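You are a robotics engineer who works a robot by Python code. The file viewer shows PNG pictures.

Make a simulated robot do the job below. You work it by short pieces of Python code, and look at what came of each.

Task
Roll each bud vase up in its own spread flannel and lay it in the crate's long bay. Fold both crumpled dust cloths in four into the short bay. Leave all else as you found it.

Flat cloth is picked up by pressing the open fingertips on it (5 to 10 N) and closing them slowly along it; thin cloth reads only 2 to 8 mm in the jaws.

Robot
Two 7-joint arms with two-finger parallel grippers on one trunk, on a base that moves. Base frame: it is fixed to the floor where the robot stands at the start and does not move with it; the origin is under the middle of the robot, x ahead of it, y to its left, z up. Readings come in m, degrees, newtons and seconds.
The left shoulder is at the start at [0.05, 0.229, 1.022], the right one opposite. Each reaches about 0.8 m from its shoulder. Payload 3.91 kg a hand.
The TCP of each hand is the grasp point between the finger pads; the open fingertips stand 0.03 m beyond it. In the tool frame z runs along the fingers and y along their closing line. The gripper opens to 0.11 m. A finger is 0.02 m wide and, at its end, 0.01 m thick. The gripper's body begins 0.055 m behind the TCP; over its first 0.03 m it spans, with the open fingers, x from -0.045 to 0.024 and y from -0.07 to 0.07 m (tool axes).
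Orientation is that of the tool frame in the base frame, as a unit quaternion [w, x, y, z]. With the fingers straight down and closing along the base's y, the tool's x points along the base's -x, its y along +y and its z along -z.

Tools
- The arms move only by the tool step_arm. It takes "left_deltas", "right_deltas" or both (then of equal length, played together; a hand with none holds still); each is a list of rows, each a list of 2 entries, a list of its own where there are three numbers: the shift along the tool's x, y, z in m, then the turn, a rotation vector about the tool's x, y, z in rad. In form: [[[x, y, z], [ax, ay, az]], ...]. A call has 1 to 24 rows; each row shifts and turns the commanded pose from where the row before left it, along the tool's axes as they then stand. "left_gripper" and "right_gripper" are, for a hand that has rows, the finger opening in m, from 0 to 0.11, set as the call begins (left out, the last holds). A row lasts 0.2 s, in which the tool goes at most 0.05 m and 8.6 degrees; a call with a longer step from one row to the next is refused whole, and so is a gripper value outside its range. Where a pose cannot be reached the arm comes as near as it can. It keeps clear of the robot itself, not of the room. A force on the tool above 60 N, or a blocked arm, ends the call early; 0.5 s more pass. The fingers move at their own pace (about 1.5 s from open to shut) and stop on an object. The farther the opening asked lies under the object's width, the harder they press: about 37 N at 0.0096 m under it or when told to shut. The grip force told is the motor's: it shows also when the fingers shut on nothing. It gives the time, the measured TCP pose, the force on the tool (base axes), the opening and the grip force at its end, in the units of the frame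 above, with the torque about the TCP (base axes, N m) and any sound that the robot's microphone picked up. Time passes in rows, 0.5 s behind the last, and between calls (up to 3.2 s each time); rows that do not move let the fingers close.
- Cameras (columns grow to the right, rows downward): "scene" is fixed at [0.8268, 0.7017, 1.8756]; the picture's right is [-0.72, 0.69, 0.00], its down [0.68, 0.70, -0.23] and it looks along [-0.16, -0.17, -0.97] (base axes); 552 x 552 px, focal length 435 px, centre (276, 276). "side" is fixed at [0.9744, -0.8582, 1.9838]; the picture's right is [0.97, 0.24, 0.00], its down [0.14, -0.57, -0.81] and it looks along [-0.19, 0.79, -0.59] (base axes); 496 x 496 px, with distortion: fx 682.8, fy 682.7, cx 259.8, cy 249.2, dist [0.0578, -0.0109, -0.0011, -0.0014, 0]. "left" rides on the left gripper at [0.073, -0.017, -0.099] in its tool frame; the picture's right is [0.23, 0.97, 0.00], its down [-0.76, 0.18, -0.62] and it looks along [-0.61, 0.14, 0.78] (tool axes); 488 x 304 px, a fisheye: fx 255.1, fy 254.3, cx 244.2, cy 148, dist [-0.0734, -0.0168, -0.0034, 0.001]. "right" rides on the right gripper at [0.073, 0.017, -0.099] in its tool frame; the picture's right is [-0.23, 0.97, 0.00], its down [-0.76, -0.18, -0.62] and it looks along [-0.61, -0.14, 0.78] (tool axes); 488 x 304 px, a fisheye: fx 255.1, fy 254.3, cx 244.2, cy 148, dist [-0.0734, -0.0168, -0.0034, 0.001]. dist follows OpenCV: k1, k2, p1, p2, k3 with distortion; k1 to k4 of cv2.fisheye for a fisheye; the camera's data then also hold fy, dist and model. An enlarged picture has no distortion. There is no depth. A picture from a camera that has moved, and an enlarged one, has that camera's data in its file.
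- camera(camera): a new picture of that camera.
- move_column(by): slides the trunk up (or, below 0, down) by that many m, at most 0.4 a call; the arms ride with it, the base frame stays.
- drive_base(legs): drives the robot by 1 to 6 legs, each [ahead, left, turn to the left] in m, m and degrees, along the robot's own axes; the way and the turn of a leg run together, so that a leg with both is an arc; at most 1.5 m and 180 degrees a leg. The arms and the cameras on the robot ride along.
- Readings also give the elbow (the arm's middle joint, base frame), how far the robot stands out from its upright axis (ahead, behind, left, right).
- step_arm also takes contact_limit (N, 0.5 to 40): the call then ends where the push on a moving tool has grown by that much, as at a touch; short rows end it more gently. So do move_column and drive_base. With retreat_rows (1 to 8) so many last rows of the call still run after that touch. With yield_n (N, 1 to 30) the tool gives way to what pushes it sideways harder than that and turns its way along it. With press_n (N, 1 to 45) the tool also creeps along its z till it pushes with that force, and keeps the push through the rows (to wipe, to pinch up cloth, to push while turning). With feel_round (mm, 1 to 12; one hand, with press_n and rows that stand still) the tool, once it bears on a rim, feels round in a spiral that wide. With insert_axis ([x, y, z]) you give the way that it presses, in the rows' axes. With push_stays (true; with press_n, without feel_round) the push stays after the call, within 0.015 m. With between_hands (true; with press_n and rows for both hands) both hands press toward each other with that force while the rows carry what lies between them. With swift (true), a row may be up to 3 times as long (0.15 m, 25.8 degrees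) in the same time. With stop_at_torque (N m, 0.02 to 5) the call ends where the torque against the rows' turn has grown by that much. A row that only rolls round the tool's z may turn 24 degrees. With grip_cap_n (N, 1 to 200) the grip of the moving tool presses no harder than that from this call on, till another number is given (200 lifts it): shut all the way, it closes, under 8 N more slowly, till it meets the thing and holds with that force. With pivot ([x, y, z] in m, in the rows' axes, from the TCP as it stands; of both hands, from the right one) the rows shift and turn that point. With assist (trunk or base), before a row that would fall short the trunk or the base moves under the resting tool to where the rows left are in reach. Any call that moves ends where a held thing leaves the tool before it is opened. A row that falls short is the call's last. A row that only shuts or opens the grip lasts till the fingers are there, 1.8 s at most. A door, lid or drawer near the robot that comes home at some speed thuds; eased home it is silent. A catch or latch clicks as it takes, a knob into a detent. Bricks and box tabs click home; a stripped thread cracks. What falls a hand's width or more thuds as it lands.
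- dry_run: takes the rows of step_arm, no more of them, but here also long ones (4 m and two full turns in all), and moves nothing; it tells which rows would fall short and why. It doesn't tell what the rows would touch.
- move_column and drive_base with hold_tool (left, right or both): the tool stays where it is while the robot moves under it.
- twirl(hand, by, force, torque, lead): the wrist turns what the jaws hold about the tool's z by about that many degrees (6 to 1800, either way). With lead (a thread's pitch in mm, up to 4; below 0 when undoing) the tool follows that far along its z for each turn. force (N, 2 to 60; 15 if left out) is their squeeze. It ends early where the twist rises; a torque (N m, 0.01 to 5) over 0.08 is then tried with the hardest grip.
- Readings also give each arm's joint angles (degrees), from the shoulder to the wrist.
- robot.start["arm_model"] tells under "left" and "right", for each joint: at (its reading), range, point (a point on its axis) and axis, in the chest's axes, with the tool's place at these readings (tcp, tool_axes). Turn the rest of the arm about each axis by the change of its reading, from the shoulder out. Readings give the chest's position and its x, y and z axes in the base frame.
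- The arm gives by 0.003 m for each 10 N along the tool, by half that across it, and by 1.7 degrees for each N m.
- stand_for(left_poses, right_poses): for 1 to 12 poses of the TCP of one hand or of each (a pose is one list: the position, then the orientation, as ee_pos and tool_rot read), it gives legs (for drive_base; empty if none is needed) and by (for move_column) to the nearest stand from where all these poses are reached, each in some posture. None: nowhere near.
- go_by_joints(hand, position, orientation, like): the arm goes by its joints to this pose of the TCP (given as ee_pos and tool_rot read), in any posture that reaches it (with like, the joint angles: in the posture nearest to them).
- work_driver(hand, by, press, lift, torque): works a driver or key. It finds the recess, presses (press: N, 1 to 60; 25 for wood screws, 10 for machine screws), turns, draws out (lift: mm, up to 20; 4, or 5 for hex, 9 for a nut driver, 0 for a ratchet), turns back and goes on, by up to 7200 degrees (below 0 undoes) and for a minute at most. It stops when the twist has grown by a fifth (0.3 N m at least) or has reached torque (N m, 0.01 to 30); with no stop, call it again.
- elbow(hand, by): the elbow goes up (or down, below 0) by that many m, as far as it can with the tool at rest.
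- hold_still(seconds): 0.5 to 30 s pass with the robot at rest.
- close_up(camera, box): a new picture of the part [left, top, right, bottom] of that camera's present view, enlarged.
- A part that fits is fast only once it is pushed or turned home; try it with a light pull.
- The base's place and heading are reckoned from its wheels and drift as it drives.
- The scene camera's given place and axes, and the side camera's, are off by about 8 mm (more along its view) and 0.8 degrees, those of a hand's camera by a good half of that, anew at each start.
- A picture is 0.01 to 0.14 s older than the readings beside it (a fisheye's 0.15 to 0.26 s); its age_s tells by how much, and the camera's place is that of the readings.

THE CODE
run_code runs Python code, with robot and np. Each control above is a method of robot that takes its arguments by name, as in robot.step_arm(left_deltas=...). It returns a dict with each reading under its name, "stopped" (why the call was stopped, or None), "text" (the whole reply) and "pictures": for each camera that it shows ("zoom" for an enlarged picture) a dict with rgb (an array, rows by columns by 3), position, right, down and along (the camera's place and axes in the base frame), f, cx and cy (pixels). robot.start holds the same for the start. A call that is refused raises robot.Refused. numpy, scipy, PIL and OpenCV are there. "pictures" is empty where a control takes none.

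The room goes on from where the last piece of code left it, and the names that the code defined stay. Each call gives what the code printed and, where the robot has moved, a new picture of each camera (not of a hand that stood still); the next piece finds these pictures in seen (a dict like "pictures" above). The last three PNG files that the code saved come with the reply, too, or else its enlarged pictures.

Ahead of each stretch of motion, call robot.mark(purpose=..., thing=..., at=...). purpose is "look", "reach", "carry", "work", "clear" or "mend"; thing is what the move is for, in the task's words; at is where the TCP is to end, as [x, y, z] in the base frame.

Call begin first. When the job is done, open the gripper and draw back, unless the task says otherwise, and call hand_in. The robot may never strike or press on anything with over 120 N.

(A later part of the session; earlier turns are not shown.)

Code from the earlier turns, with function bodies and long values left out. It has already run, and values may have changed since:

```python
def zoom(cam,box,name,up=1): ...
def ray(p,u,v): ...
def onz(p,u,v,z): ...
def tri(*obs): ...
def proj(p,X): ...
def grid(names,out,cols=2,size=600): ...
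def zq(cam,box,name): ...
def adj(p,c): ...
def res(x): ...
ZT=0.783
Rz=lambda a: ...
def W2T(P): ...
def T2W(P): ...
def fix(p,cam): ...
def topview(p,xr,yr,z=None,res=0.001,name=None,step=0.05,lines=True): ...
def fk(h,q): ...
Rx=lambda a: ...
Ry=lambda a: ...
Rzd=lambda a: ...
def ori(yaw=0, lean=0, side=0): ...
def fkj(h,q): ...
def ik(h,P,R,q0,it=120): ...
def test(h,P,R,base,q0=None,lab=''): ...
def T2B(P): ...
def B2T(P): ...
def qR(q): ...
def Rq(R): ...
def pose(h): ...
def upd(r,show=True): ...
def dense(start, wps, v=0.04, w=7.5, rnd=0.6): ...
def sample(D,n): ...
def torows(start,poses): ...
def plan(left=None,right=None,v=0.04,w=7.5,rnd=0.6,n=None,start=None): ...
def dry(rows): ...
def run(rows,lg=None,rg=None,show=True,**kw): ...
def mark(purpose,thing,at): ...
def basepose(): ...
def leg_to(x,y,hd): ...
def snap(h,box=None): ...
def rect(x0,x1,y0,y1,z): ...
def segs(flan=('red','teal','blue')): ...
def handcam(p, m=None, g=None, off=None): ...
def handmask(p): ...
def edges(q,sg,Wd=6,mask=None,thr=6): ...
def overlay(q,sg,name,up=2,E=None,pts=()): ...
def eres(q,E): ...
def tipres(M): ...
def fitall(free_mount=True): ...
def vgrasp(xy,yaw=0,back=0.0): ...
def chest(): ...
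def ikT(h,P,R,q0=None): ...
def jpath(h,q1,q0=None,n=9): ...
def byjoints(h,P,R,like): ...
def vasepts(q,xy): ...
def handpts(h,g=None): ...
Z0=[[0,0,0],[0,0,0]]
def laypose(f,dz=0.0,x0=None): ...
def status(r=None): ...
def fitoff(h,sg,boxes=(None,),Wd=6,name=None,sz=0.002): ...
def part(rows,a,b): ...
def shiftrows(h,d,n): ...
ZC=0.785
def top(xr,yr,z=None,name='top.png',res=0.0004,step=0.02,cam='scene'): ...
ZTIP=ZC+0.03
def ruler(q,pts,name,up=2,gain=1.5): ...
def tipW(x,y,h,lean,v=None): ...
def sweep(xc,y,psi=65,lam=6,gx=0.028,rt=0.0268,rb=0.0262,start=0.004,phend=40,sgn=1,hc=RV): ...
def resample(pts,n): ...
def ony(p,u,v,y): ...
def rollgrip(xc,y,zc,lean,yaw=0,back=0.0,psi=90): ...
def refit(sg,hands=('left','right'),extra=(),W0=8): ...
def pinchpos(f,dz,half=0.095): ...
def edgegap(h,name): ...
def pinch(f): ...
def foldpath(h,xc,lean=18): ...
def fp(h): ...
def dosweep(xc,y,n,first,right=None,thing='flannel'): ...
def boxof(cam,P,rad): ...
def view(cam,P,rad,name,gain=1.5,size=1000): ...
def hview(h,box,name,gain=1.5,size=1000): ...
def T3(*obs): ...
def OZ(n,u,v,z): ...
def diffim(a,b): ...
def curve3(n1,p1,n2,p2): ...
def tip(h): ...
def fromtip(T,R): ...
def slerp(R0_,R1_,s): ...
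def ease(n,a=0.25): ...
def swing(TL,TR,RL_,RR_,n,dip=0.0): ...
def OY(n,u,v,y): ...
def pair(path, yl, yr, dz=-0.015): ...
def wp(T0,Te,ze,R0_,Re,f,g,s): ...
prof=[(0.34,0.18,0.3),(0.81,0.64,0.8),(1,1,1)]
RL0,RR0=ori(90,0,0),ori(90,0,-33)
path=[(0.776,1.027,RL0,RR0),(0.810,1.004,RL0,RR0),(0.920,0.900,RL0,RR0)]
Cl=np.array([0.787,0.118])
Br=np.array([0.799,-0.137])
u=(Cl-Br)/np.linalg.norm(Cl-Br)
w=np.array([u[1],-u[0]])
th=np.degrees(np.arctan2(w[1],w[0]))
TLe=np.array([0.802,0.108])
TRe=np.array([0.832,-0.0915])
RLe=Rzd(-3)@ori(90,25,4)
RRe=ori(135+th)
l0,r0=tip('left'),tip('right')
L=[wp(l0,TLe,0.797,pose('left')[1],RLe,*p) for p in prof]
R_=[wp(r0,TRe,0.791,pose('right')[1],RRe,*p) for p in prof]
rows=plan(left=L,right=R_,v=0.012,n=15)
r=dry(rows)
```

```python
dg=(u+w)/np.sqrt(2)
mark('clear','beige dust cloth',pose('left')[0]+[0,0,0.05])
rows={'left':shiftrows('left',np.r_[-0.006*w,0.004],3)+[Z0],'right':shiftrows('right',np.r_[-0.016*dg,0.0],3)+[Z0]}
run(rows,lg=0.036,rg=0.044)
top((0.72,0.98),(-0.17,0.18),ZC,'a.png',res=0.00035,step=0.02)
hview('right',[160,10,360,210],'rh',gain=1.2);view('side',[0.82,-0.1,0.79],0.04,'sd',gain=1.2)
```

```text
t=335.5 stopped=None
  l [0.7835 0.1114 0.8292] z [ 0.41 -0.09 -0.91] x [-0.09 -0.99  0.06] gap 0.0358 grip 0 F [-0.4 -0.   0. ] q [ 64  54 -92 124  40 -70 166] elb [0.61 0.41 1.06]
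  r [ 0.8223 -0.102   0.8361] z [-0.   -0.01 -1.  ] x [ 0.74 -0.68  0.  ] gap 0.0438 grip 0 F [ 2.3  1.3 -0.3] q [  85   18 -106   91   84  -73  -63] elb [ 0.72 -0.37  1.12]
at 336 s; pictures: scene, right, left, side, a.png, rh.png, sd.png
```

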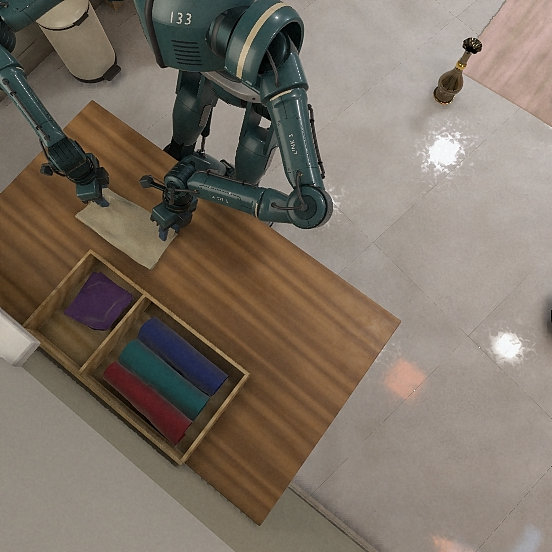

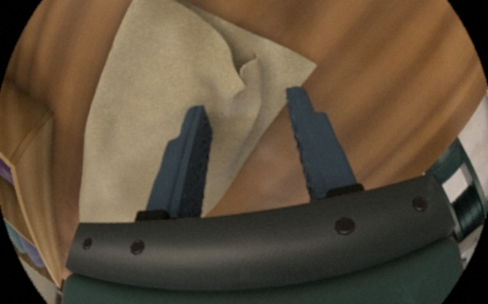

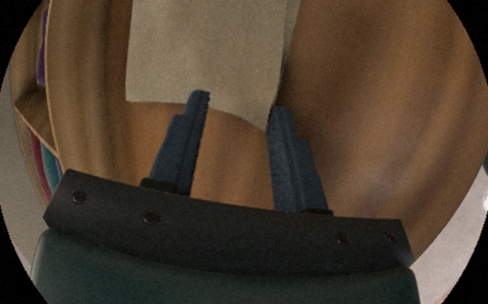

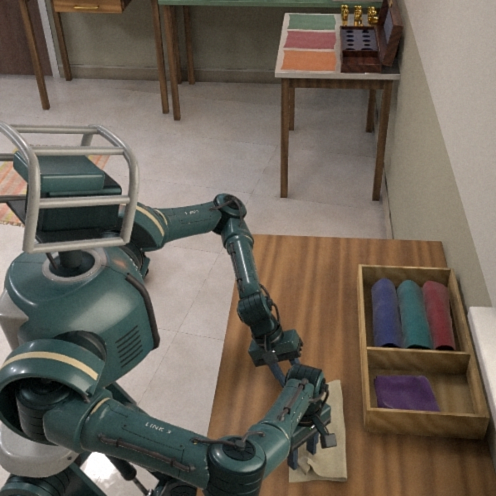

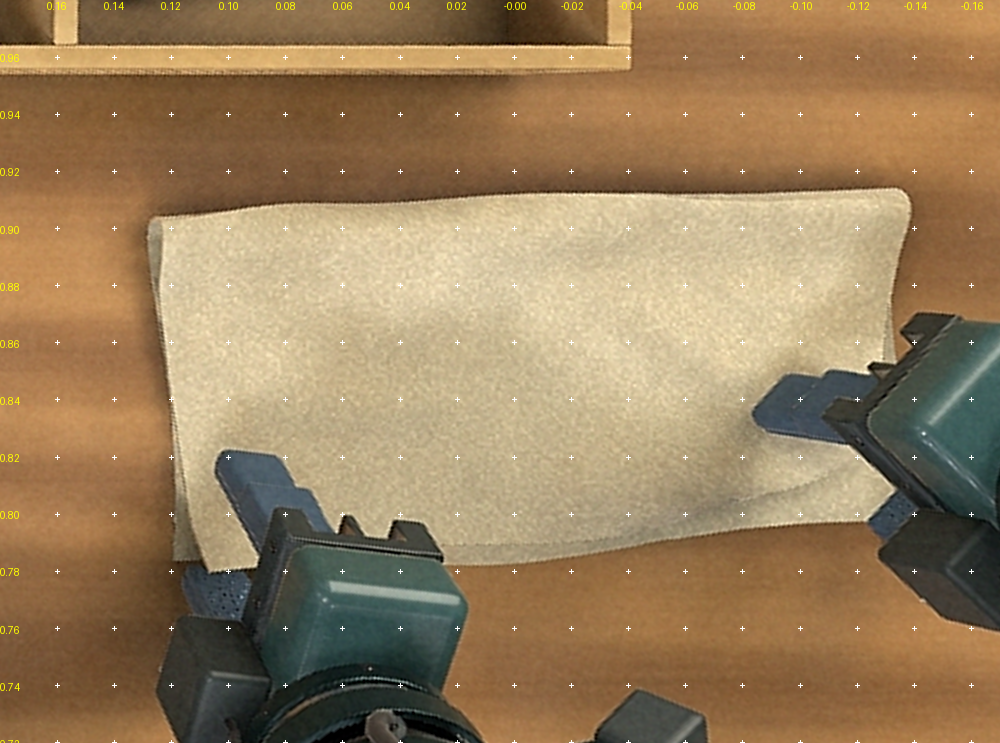

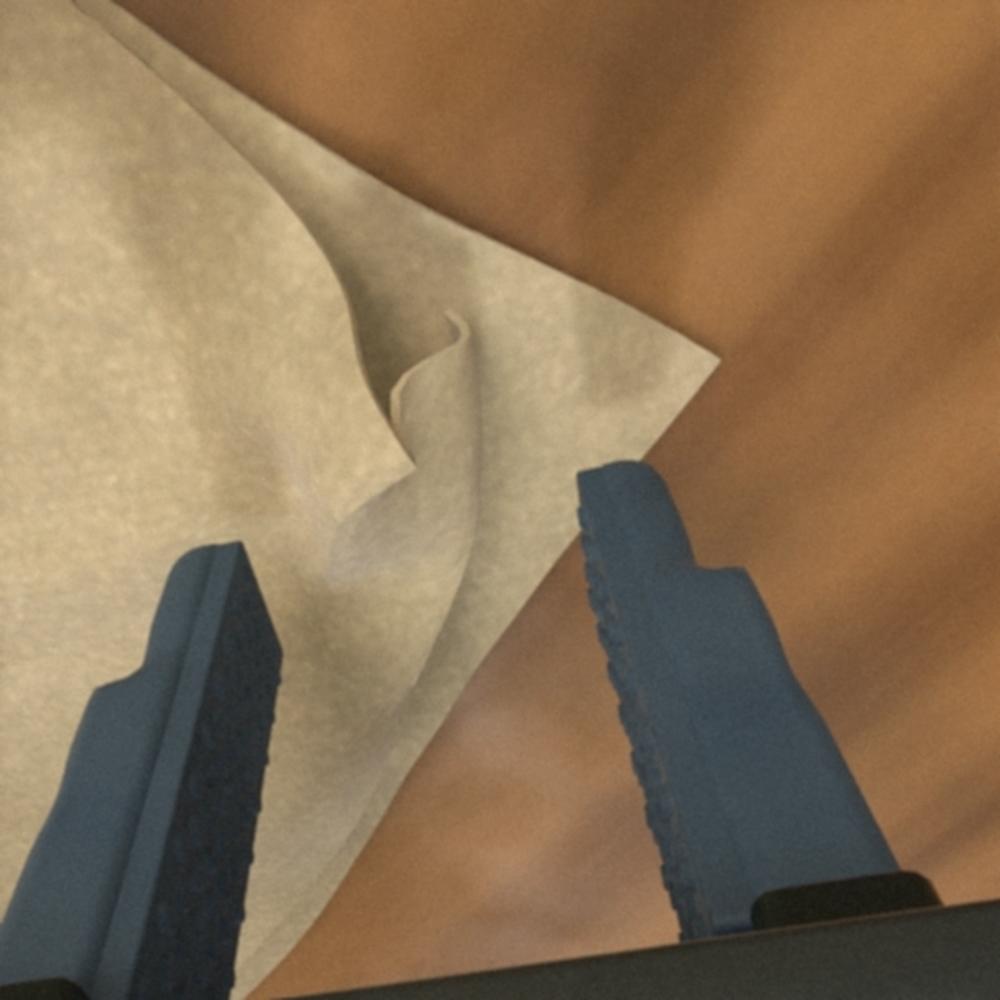

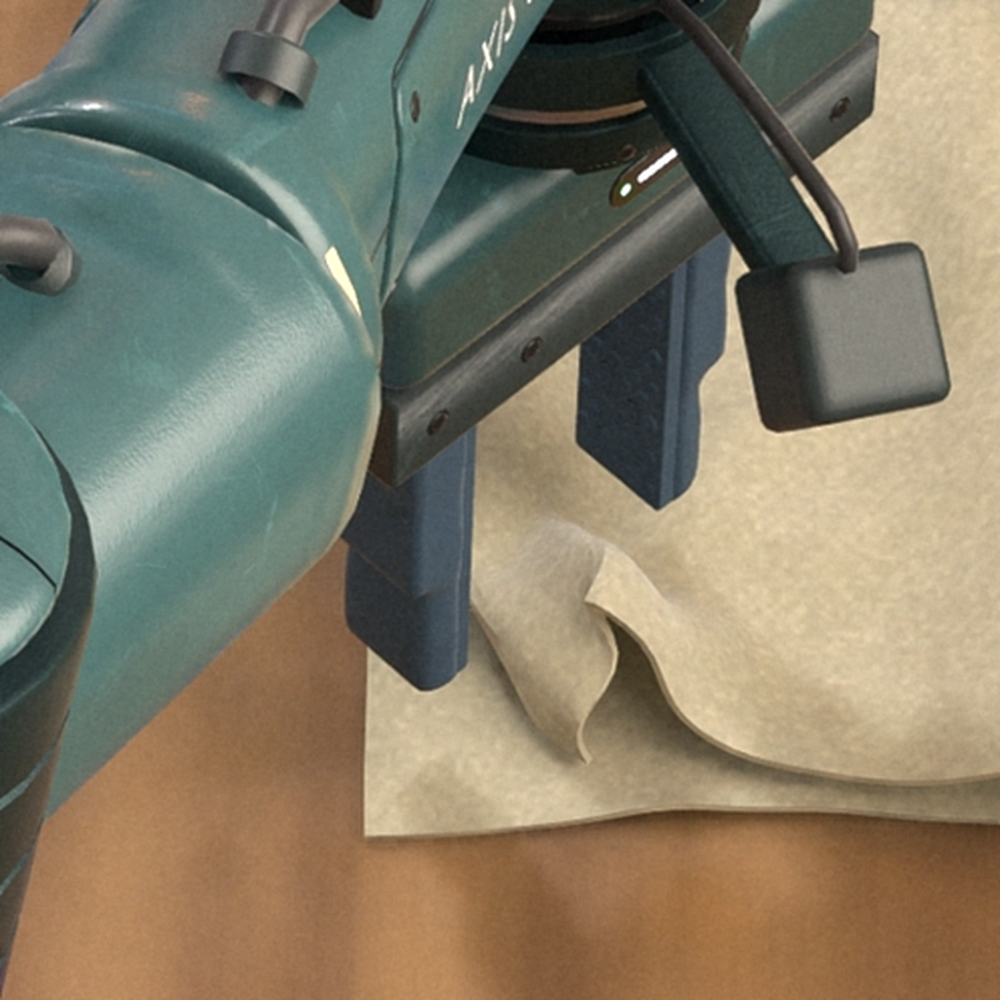

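```python
Pr,Rr=pose('right');print(Pr,np.round(Rr,2),dg)
def loc(X): return np.round([(X[:2]-Pr[:2])@dg,(X[:2]-Pr[:2])@np.array([dg[1],-dg[0]]),X[2]-ZT],4)
for nm,a,b in (('tip',(447,312),(586,762)),('ridge end',(415,465),(588,598)),('top',(335,545),(575,535)),('low corner',(721,359),(365,836)),('curl',(466,335),(578,735)),('knee',(395,395),(617,655))):
    X=T3(('rh',)+a,('sd',)+b);print(nm,loc(X))
hview('right',[200,30,330,160],'rh2',gain=1.3);view('scene',[0.82,-0.11,0.79],0.04,'sc',gain=1.2)
```

```text
[ 0.8223 -0.102   0.8361] [[ 0.74 -0.68 -0.  ]
 [-0.68 -0.74 -0.01]
 [ 0.    0.01 -1.  ]] [0.6731 0.7396]
[ 0.8338 -0.1263  0.7852] [0.0007, 0.0007]
tip [-0.0102  0.0248  0.0022]
[ 0.8332 -0.1176  0.8173] [0.0007, 0.0007]
ridge end [-0.0042  0.0185  0.0343]
[ 0.8314 -0.0963  0.8045] [0.0002, 0.0002]
top [0.0103 0.0028 0.0215]
[ 0.7979 -0.1428  0.7847] [0.0007, 0.0007]
low corner [-0.0466  0.0094  0.0017]
[ 0.8321 -0.1275  0.7943] [0.0009, 0.0009]
curl [-0.0123  0.0244  0.0113]
[ 0.8379 -0.1196  0.8058] [0.0012, 0.0012]
knee [-0.0026  0.0233  0.0228]
at 336 s; pictures: rh2.png, sc.png
```

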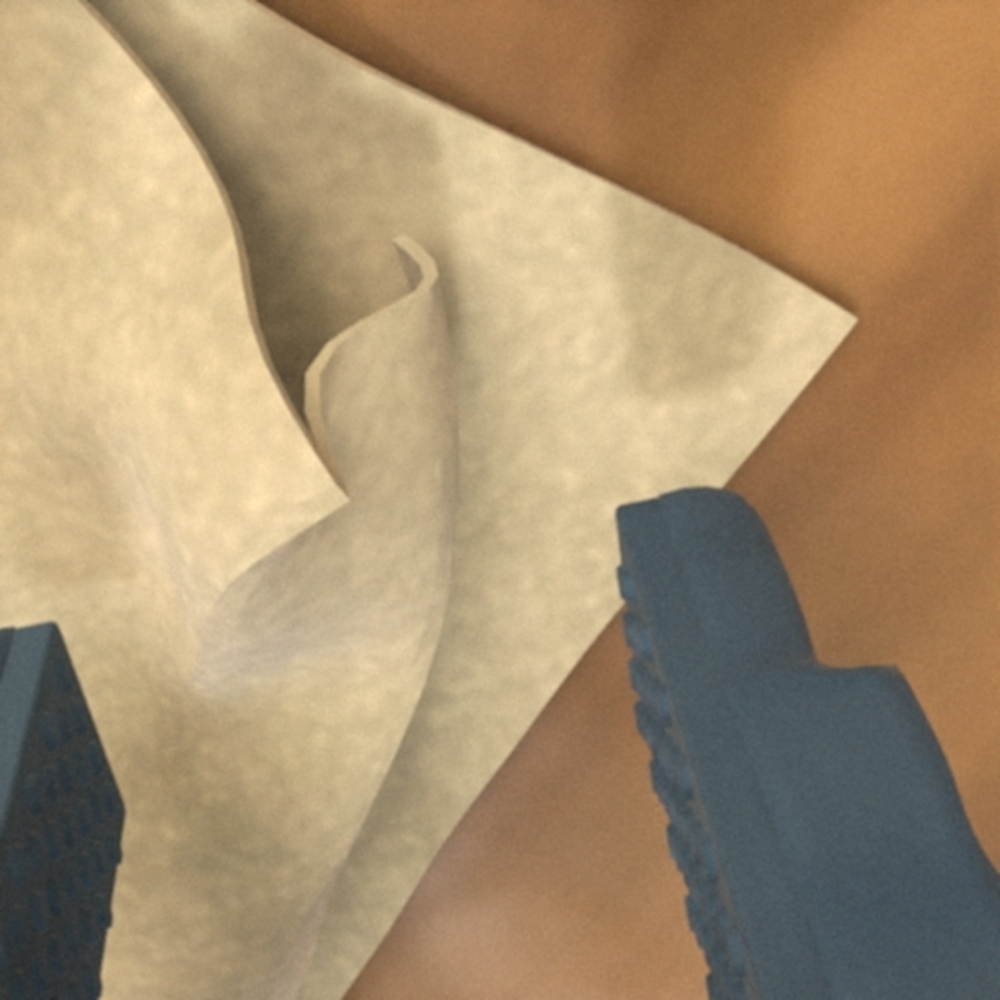

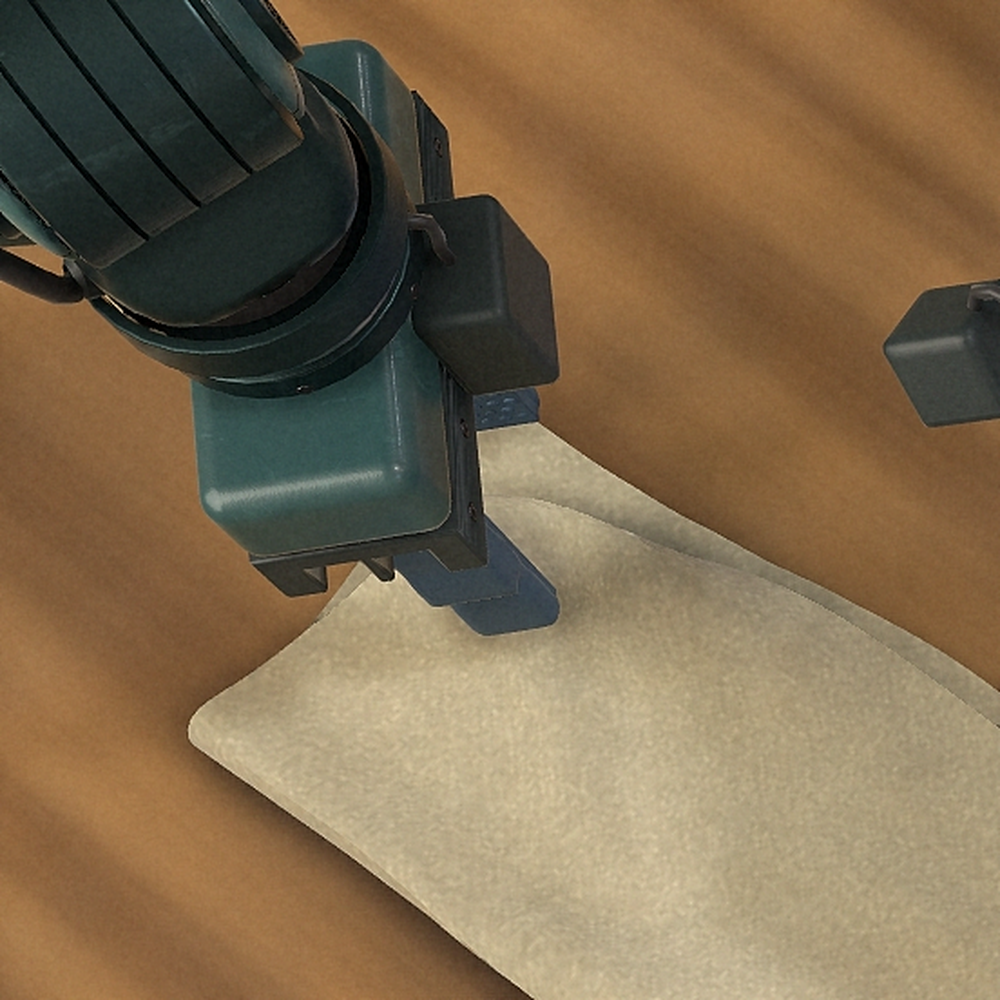

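```python
bb=np.array([dg[1],-dg[0]])
def at(a,b,h): return (np.r_[Pr[:2]+a*dg+b*bb,ZT+h+0.03],Rr)
mark('mend','corner of the beige dust cloth',at(0.028,0.009,0.004)[0])
rows=plan(right=[at(0.004,0.008,0.025),at(0.025,0.009,0.023),at(0.028,0.009,0.013)],v=0.008)
run(rows)
hview('right',[200,30,360,190],'rh',gain=1.3);view('side',[0.82,-0.1,0.79],0.04,'sd',gain=1.2)
```

```text
t=337.4 stopped=None
  l [0.7834 0.1113 0.8292] z [ 0.41 -0.09 -0.91] x [-0.09 -0.99  0.06] gap 0.0358 grip 0 F [-0.5  0.3  0. ] q [ 64  54 -92 124  40 -70 166] elb [0.61 0.41 1.06]
  r [ 0.8474 -0.0879  0.8258] z [-0.   -0.01 -1.  ] x [ 0.74 -0.68  0.  ] gap 0.0438 grip 0 F [2.3 0.8 0.2] q [  83   14 -105   82   85  -73  -68] elb [ 0.73 -0.34  1.11]
at 337 s; pictures: scene, right, side, rh.png, sd.png
```

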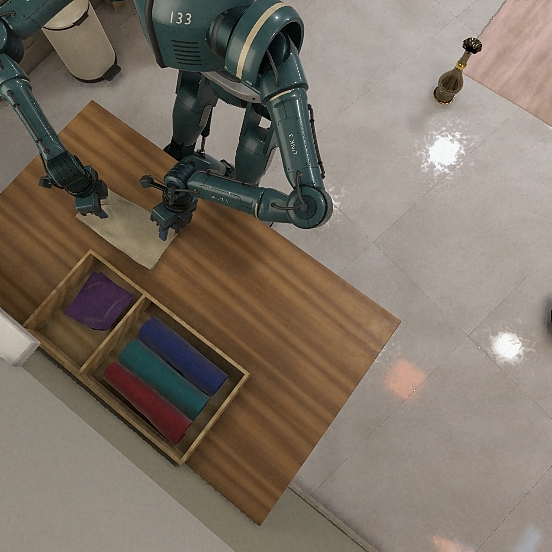

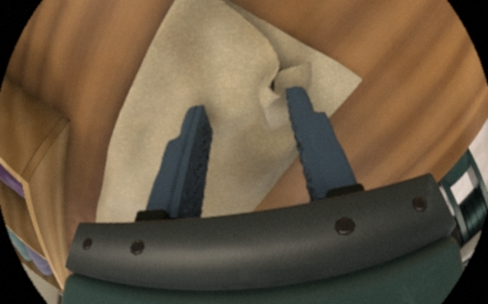

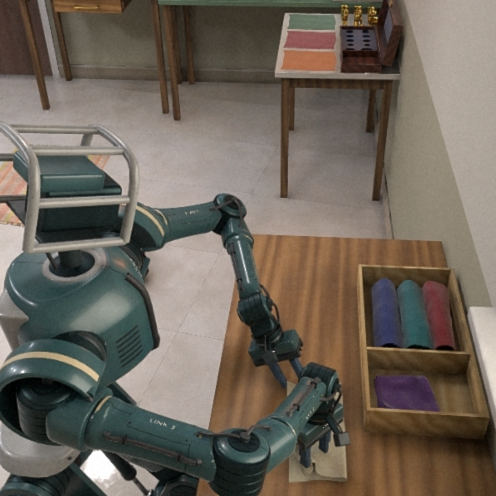

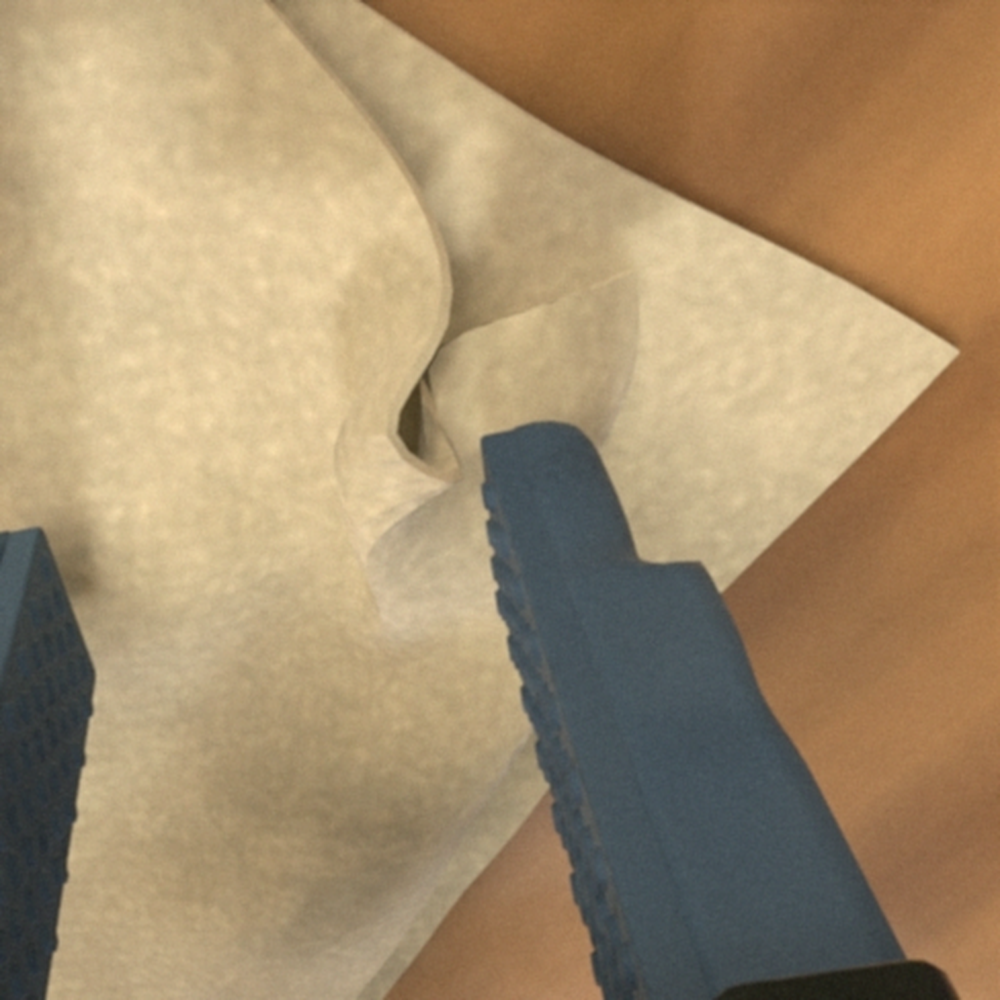

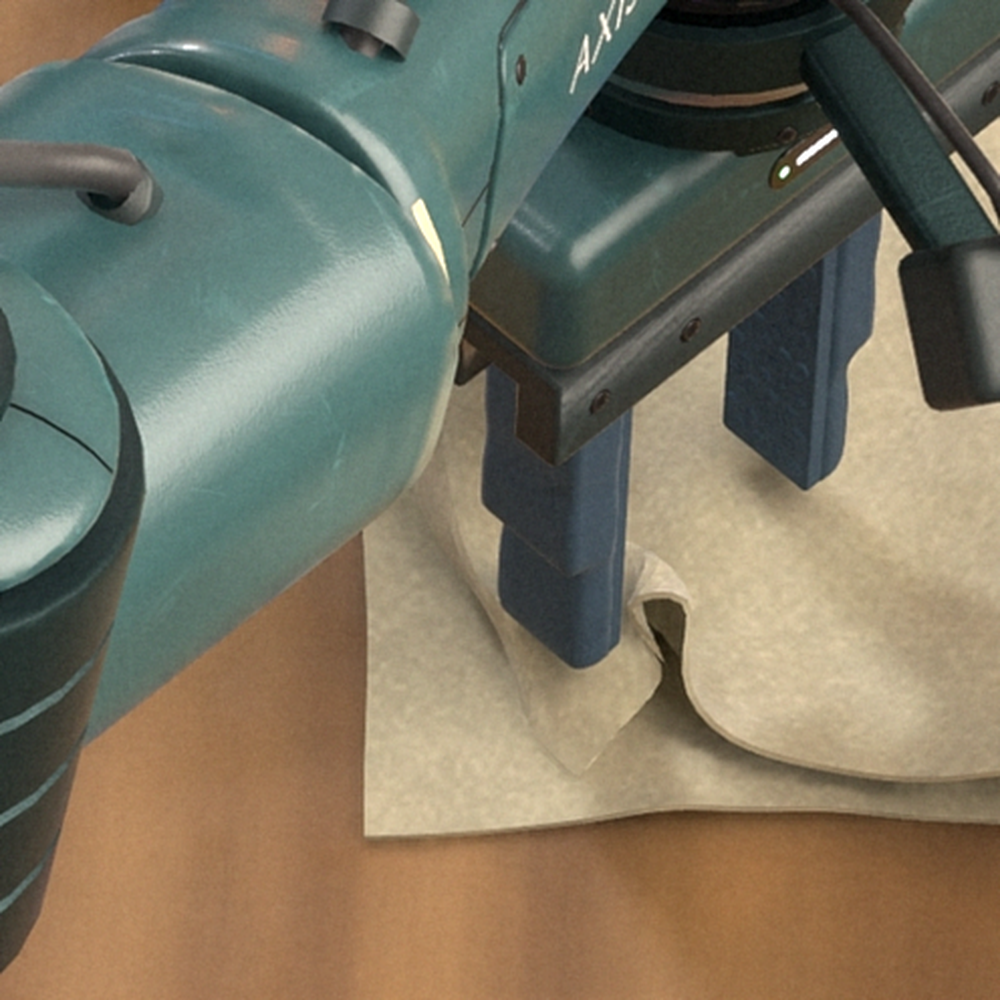

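```python
mark('mend','corner of the beige dust cloth',at(0.014,0.006,0.004)[0])
run({'right':shiftrows('right',[0,0,-0.008],2)+[Z0]*3},press_n=3.5)
hview('right',[180,20,380,220],'rh0',gain=1.3)
run({'right':shiftrows('right',np.r_[-0.012*dg-0.001*bb,0],1)+shiftrows('right',np.r_[-0.002*dg-0.002*bb,0],1)+[Z0]},rg=0.072,press_n=3.5)
hview('right',[180,20,380,220],'rh',gain=1.3);view('side',[0.82,-0.1,0.79],0.04,'sd',gain=1.2)
```

```text
t=338.7 stopped=None
  l [0.7833 0.1114 0.8293] z [ 0.41 -0.09 -0.91] x [-0.09 -0.99  0.06] gap 0.0358 grip 0 F [-0.7  0.2  0.1] q [ 64  54 -92 124  40 -70 166] elb [0.61 0.41 1.06]
  r [ 0.8475 -0.0875  0.816 ] z [-0.   -0.01 -1.  ] x [ 0.74 -0.68  0.  ] gap 0.0438 grip 0 F [1.5 0.6 4.2] q [  82   14 -105   81   84  -73  -68] elb [ 0.73 -0.34  1.1 ]
t=339.7 stopped=None
  l [0.7834 0.1114 0.8291] z [ 0.41 -0.09 -0.91] x [-0.09 -0.99  0.06] gap 0.0358 grip 0 F [-0.6  0.1  0.2] q [ 64  54 -92 124  40 -70 166] elb [0.61 0.41 1.06]
  r [ 0.8364 -0.0956  0.8159] z [-0.   -0.01 -1.  ] x [ 0.74 -0.67  0.  ] gap 0.0714 grip 0 F [3.3 0.8 2.5] q [  82   16 -105   85   84  -72  -67] elb [ 0.72 -0.35  1.1 ]
at 340 s; pictures: scene, right, side, rh0.png, rh.png, sd.png
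```

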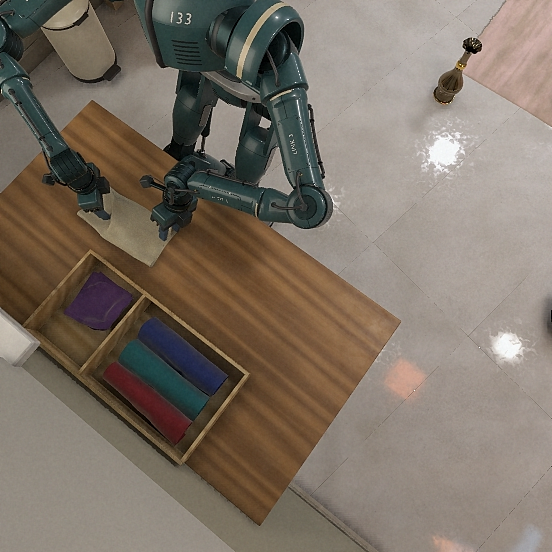

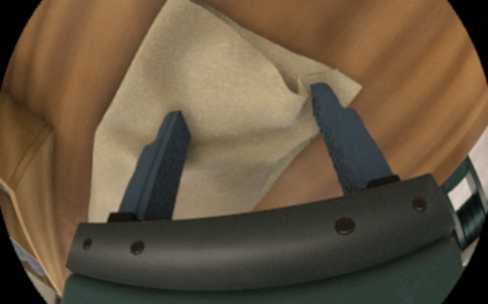

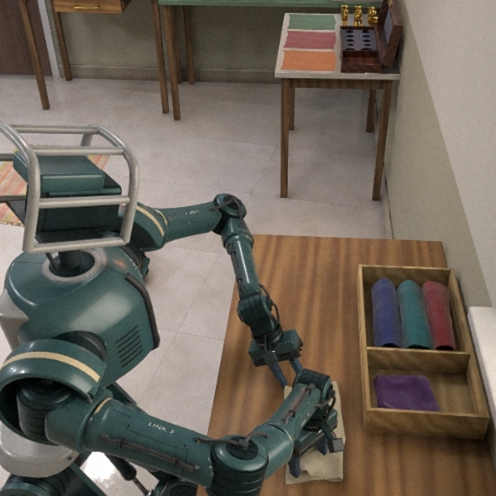

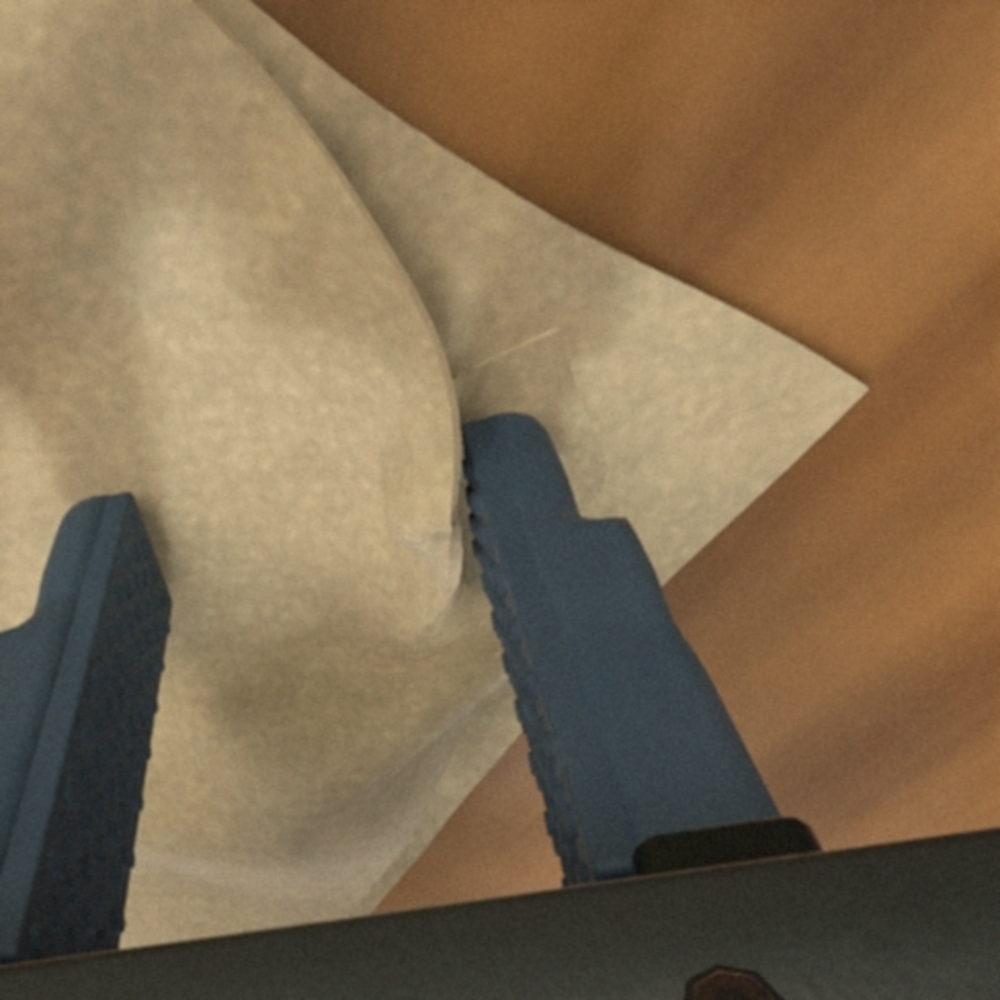

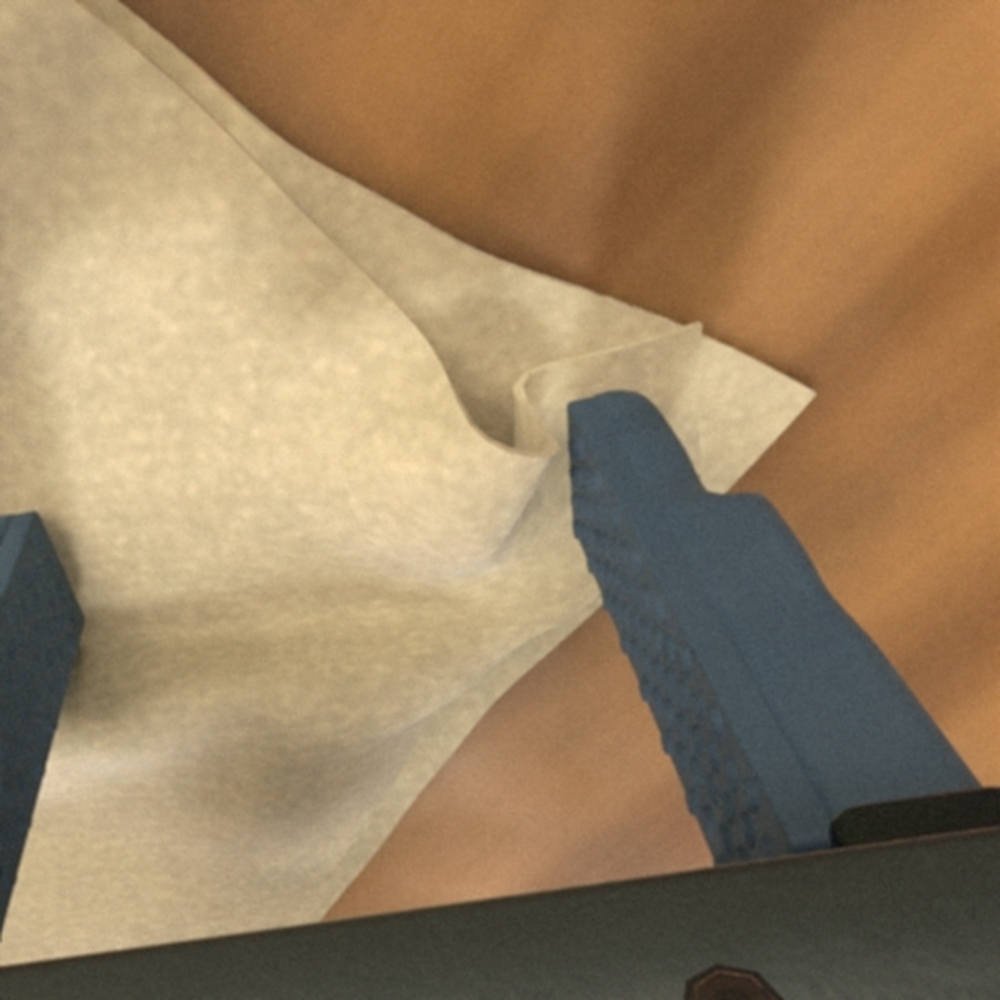

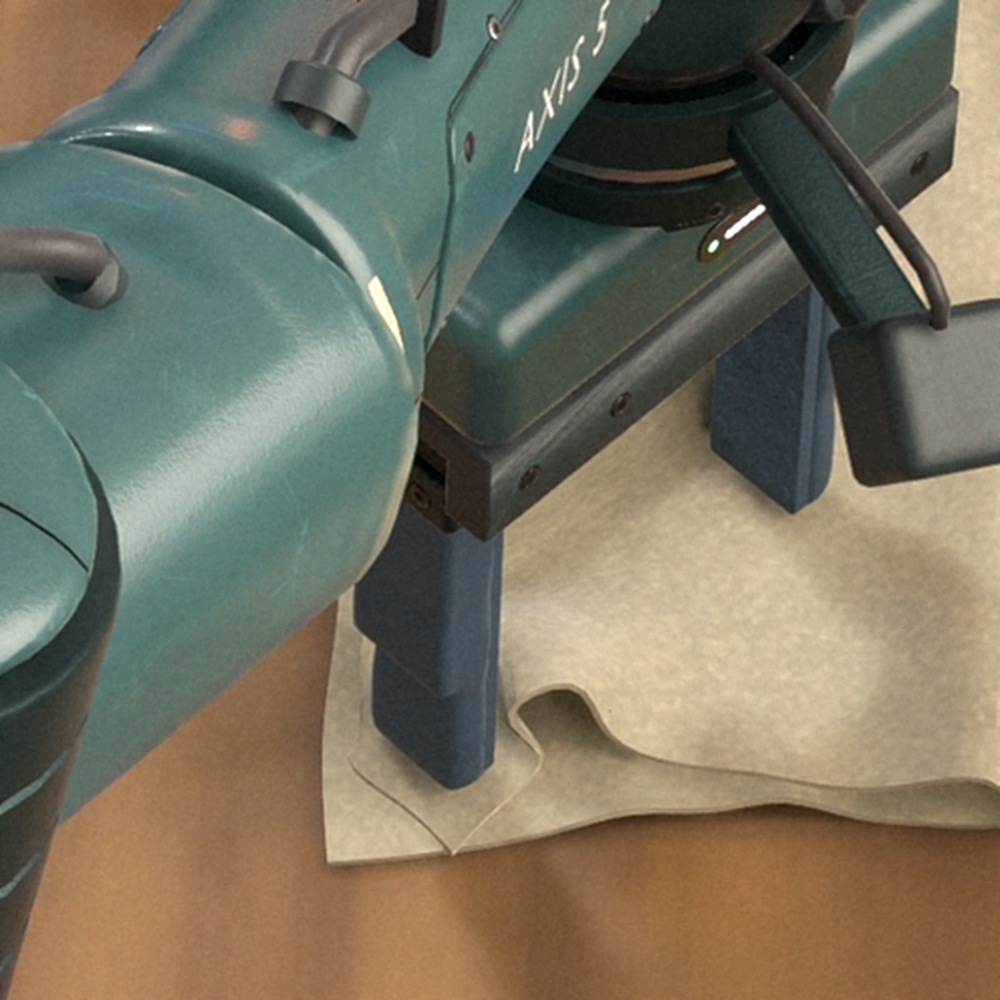

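```python
P,R=pose('right')
mark('clear','beige dust cloth',P+[0,-0.01,0.045])
run(plan(right=[(P+[0,0,0.015],R,0.01),(P+[0,-0.01,0.045],R,0.02)],v=0.015))
top((0.72,0.98),(-0.17,0.18),ZC,'a.png',res=0.00035,step=0.02)
hview('right',[140,0,370,230],'rh',gain=1.3);view('side',[0.82,-0.1,0.79],0.04,'sd',gain=1.2)
```

```text
t=341.3 stopped=None
  l [0.7835 0.1114 0.8292] z [ 0.41 -0.09 -0.91] x [-0.09 -0.99  0.06] gap 0.0358 grip 0 F [-0.4  0.1  0.2] q [ 64  54 -92 124  40 -70 166] elb [0.61 0.41 1.06]
  r [ 0.8362 -0.1063  0.8592] z [-0.   -0.01 -1.  ] x [ 0.74 -0.67  0.  ] gap 0.0717 grip 0 F [ 1.9  1.1 -0.2] q [  86   19 -103   90   86  -76  -67] elb [ 0.72 -0.37  1.13]
at 341 s; pictures: scene, right, side, a.png, rh.png, sd.png
```

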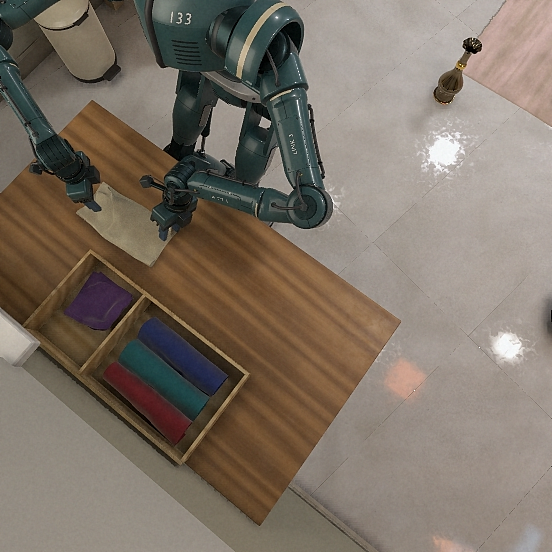

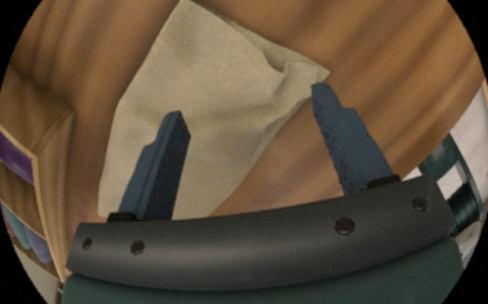

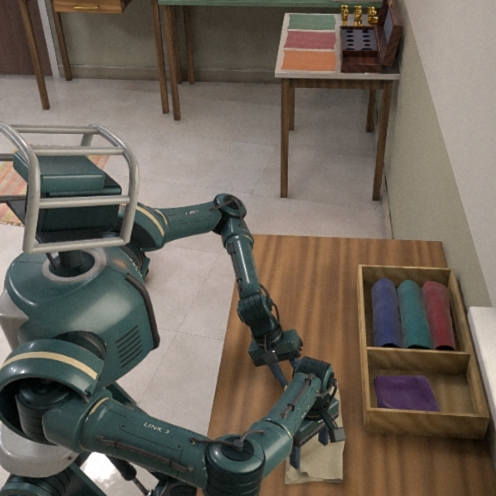

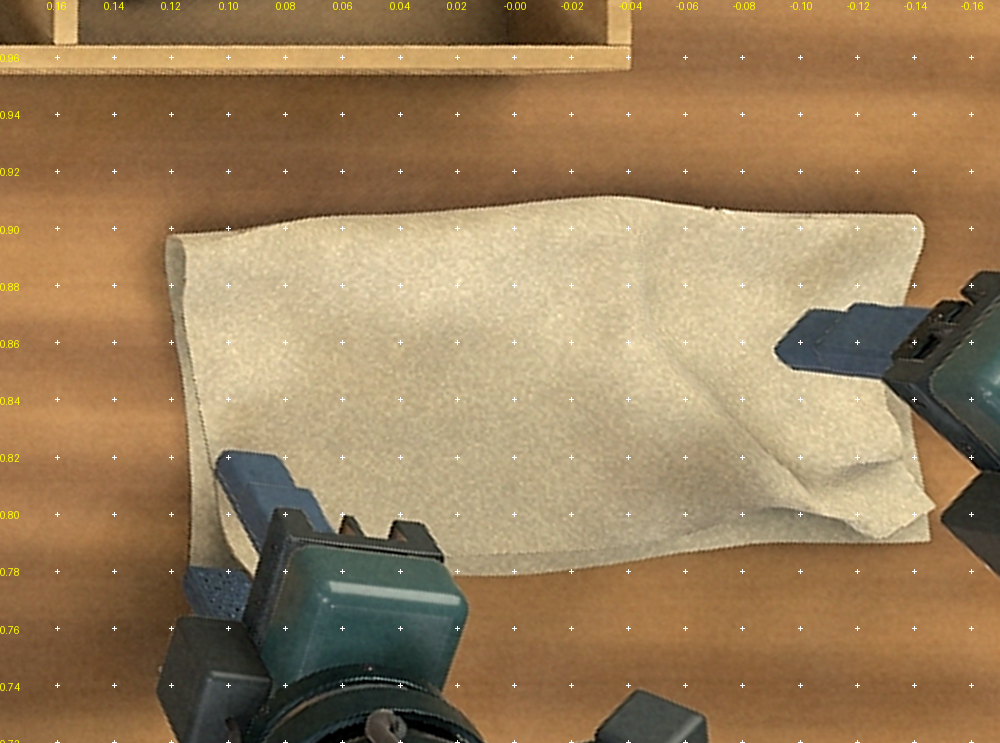

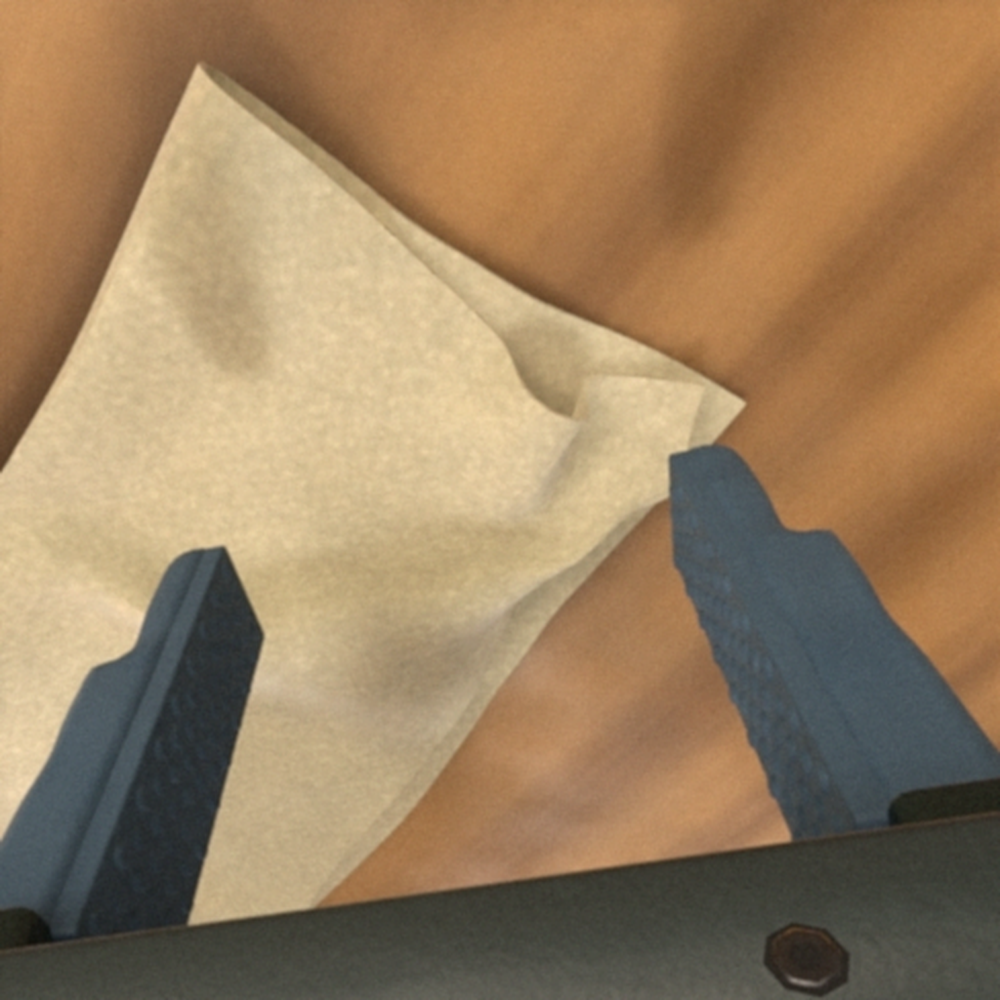

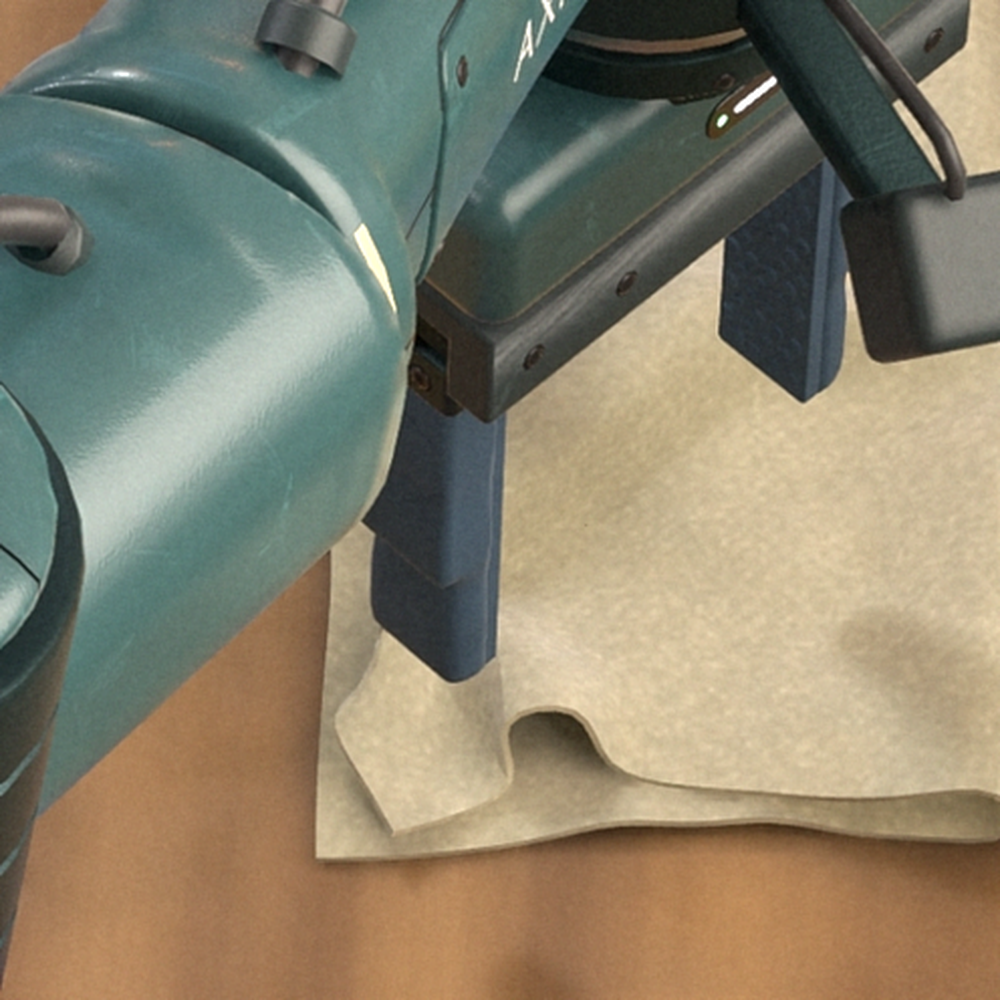

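```python
cen=np.array([0.846,-0.010]);RC=ori(2.5)
Pl,Rl=pose('left');Pr,Rr=pose('right')
mark('reach','middle of the half-folded beige dust cloth',np.r_[cen,ZTIP+0.001])
rows=plan(left=[(Pl+[-0.014,0,0.022],Rl,0.015),(np.array([0.80,0.07,0.872]),slerp(Rl,RC,0.4)),(np.array([0.84,0.0,0.855]),slerp(Rl,RC,0.9)),(np.r_[cen,ZTIP+0.014],RC,0.02)],
          right=[(np.array([0.81,-0.22,0.92]),ori(118)),(np.array([0.78,-0.29,0.95]),ori(95))],v=0.035,w=8)
r=dry(rows)
if 'every row' in r['text']:
    run(rows,lg=0.048)
    top((0.72,0.98),(-0.17,0.18),ZC,'a.png',res=0.00035,step=0.02)
    pf=handcam(snap('left'));pf['rgb']=np.clip(pf['rgb']*1.3,0,255).astype(np.uint8)
    topview(pf,(0.74,0.94),(-0.18,0.16),0.786,0.00034,'b.png',0.02)
```

```text
rows 15
every row is in reach
t=344.7 stopped=None
  l [ 0.846  -0.0099  0.8288] z [-0.   -0.01 -1.  ] x [-1.   -0.05  0.  ] gap 0.0480 grip 0 F [-1.7 -1.3  1.4] q [ 78  20 -97  85  79 -78  70] elb [0.72 0.26 1.08]
  r [ 0.7786 -0.2893  0.9497] z [ 0.01  0.   -1.  ] x [ 0.09 -1.   -0.  ] gap 0.0717 grip 0 F [ 1.6  0.8 -0.1] q [  97   57 -100  118   91  -84  -35] elb [ 0.61 -0.53  1.17]
at 345 s; pictures: scene, right, left, side, a.png, b.png
```

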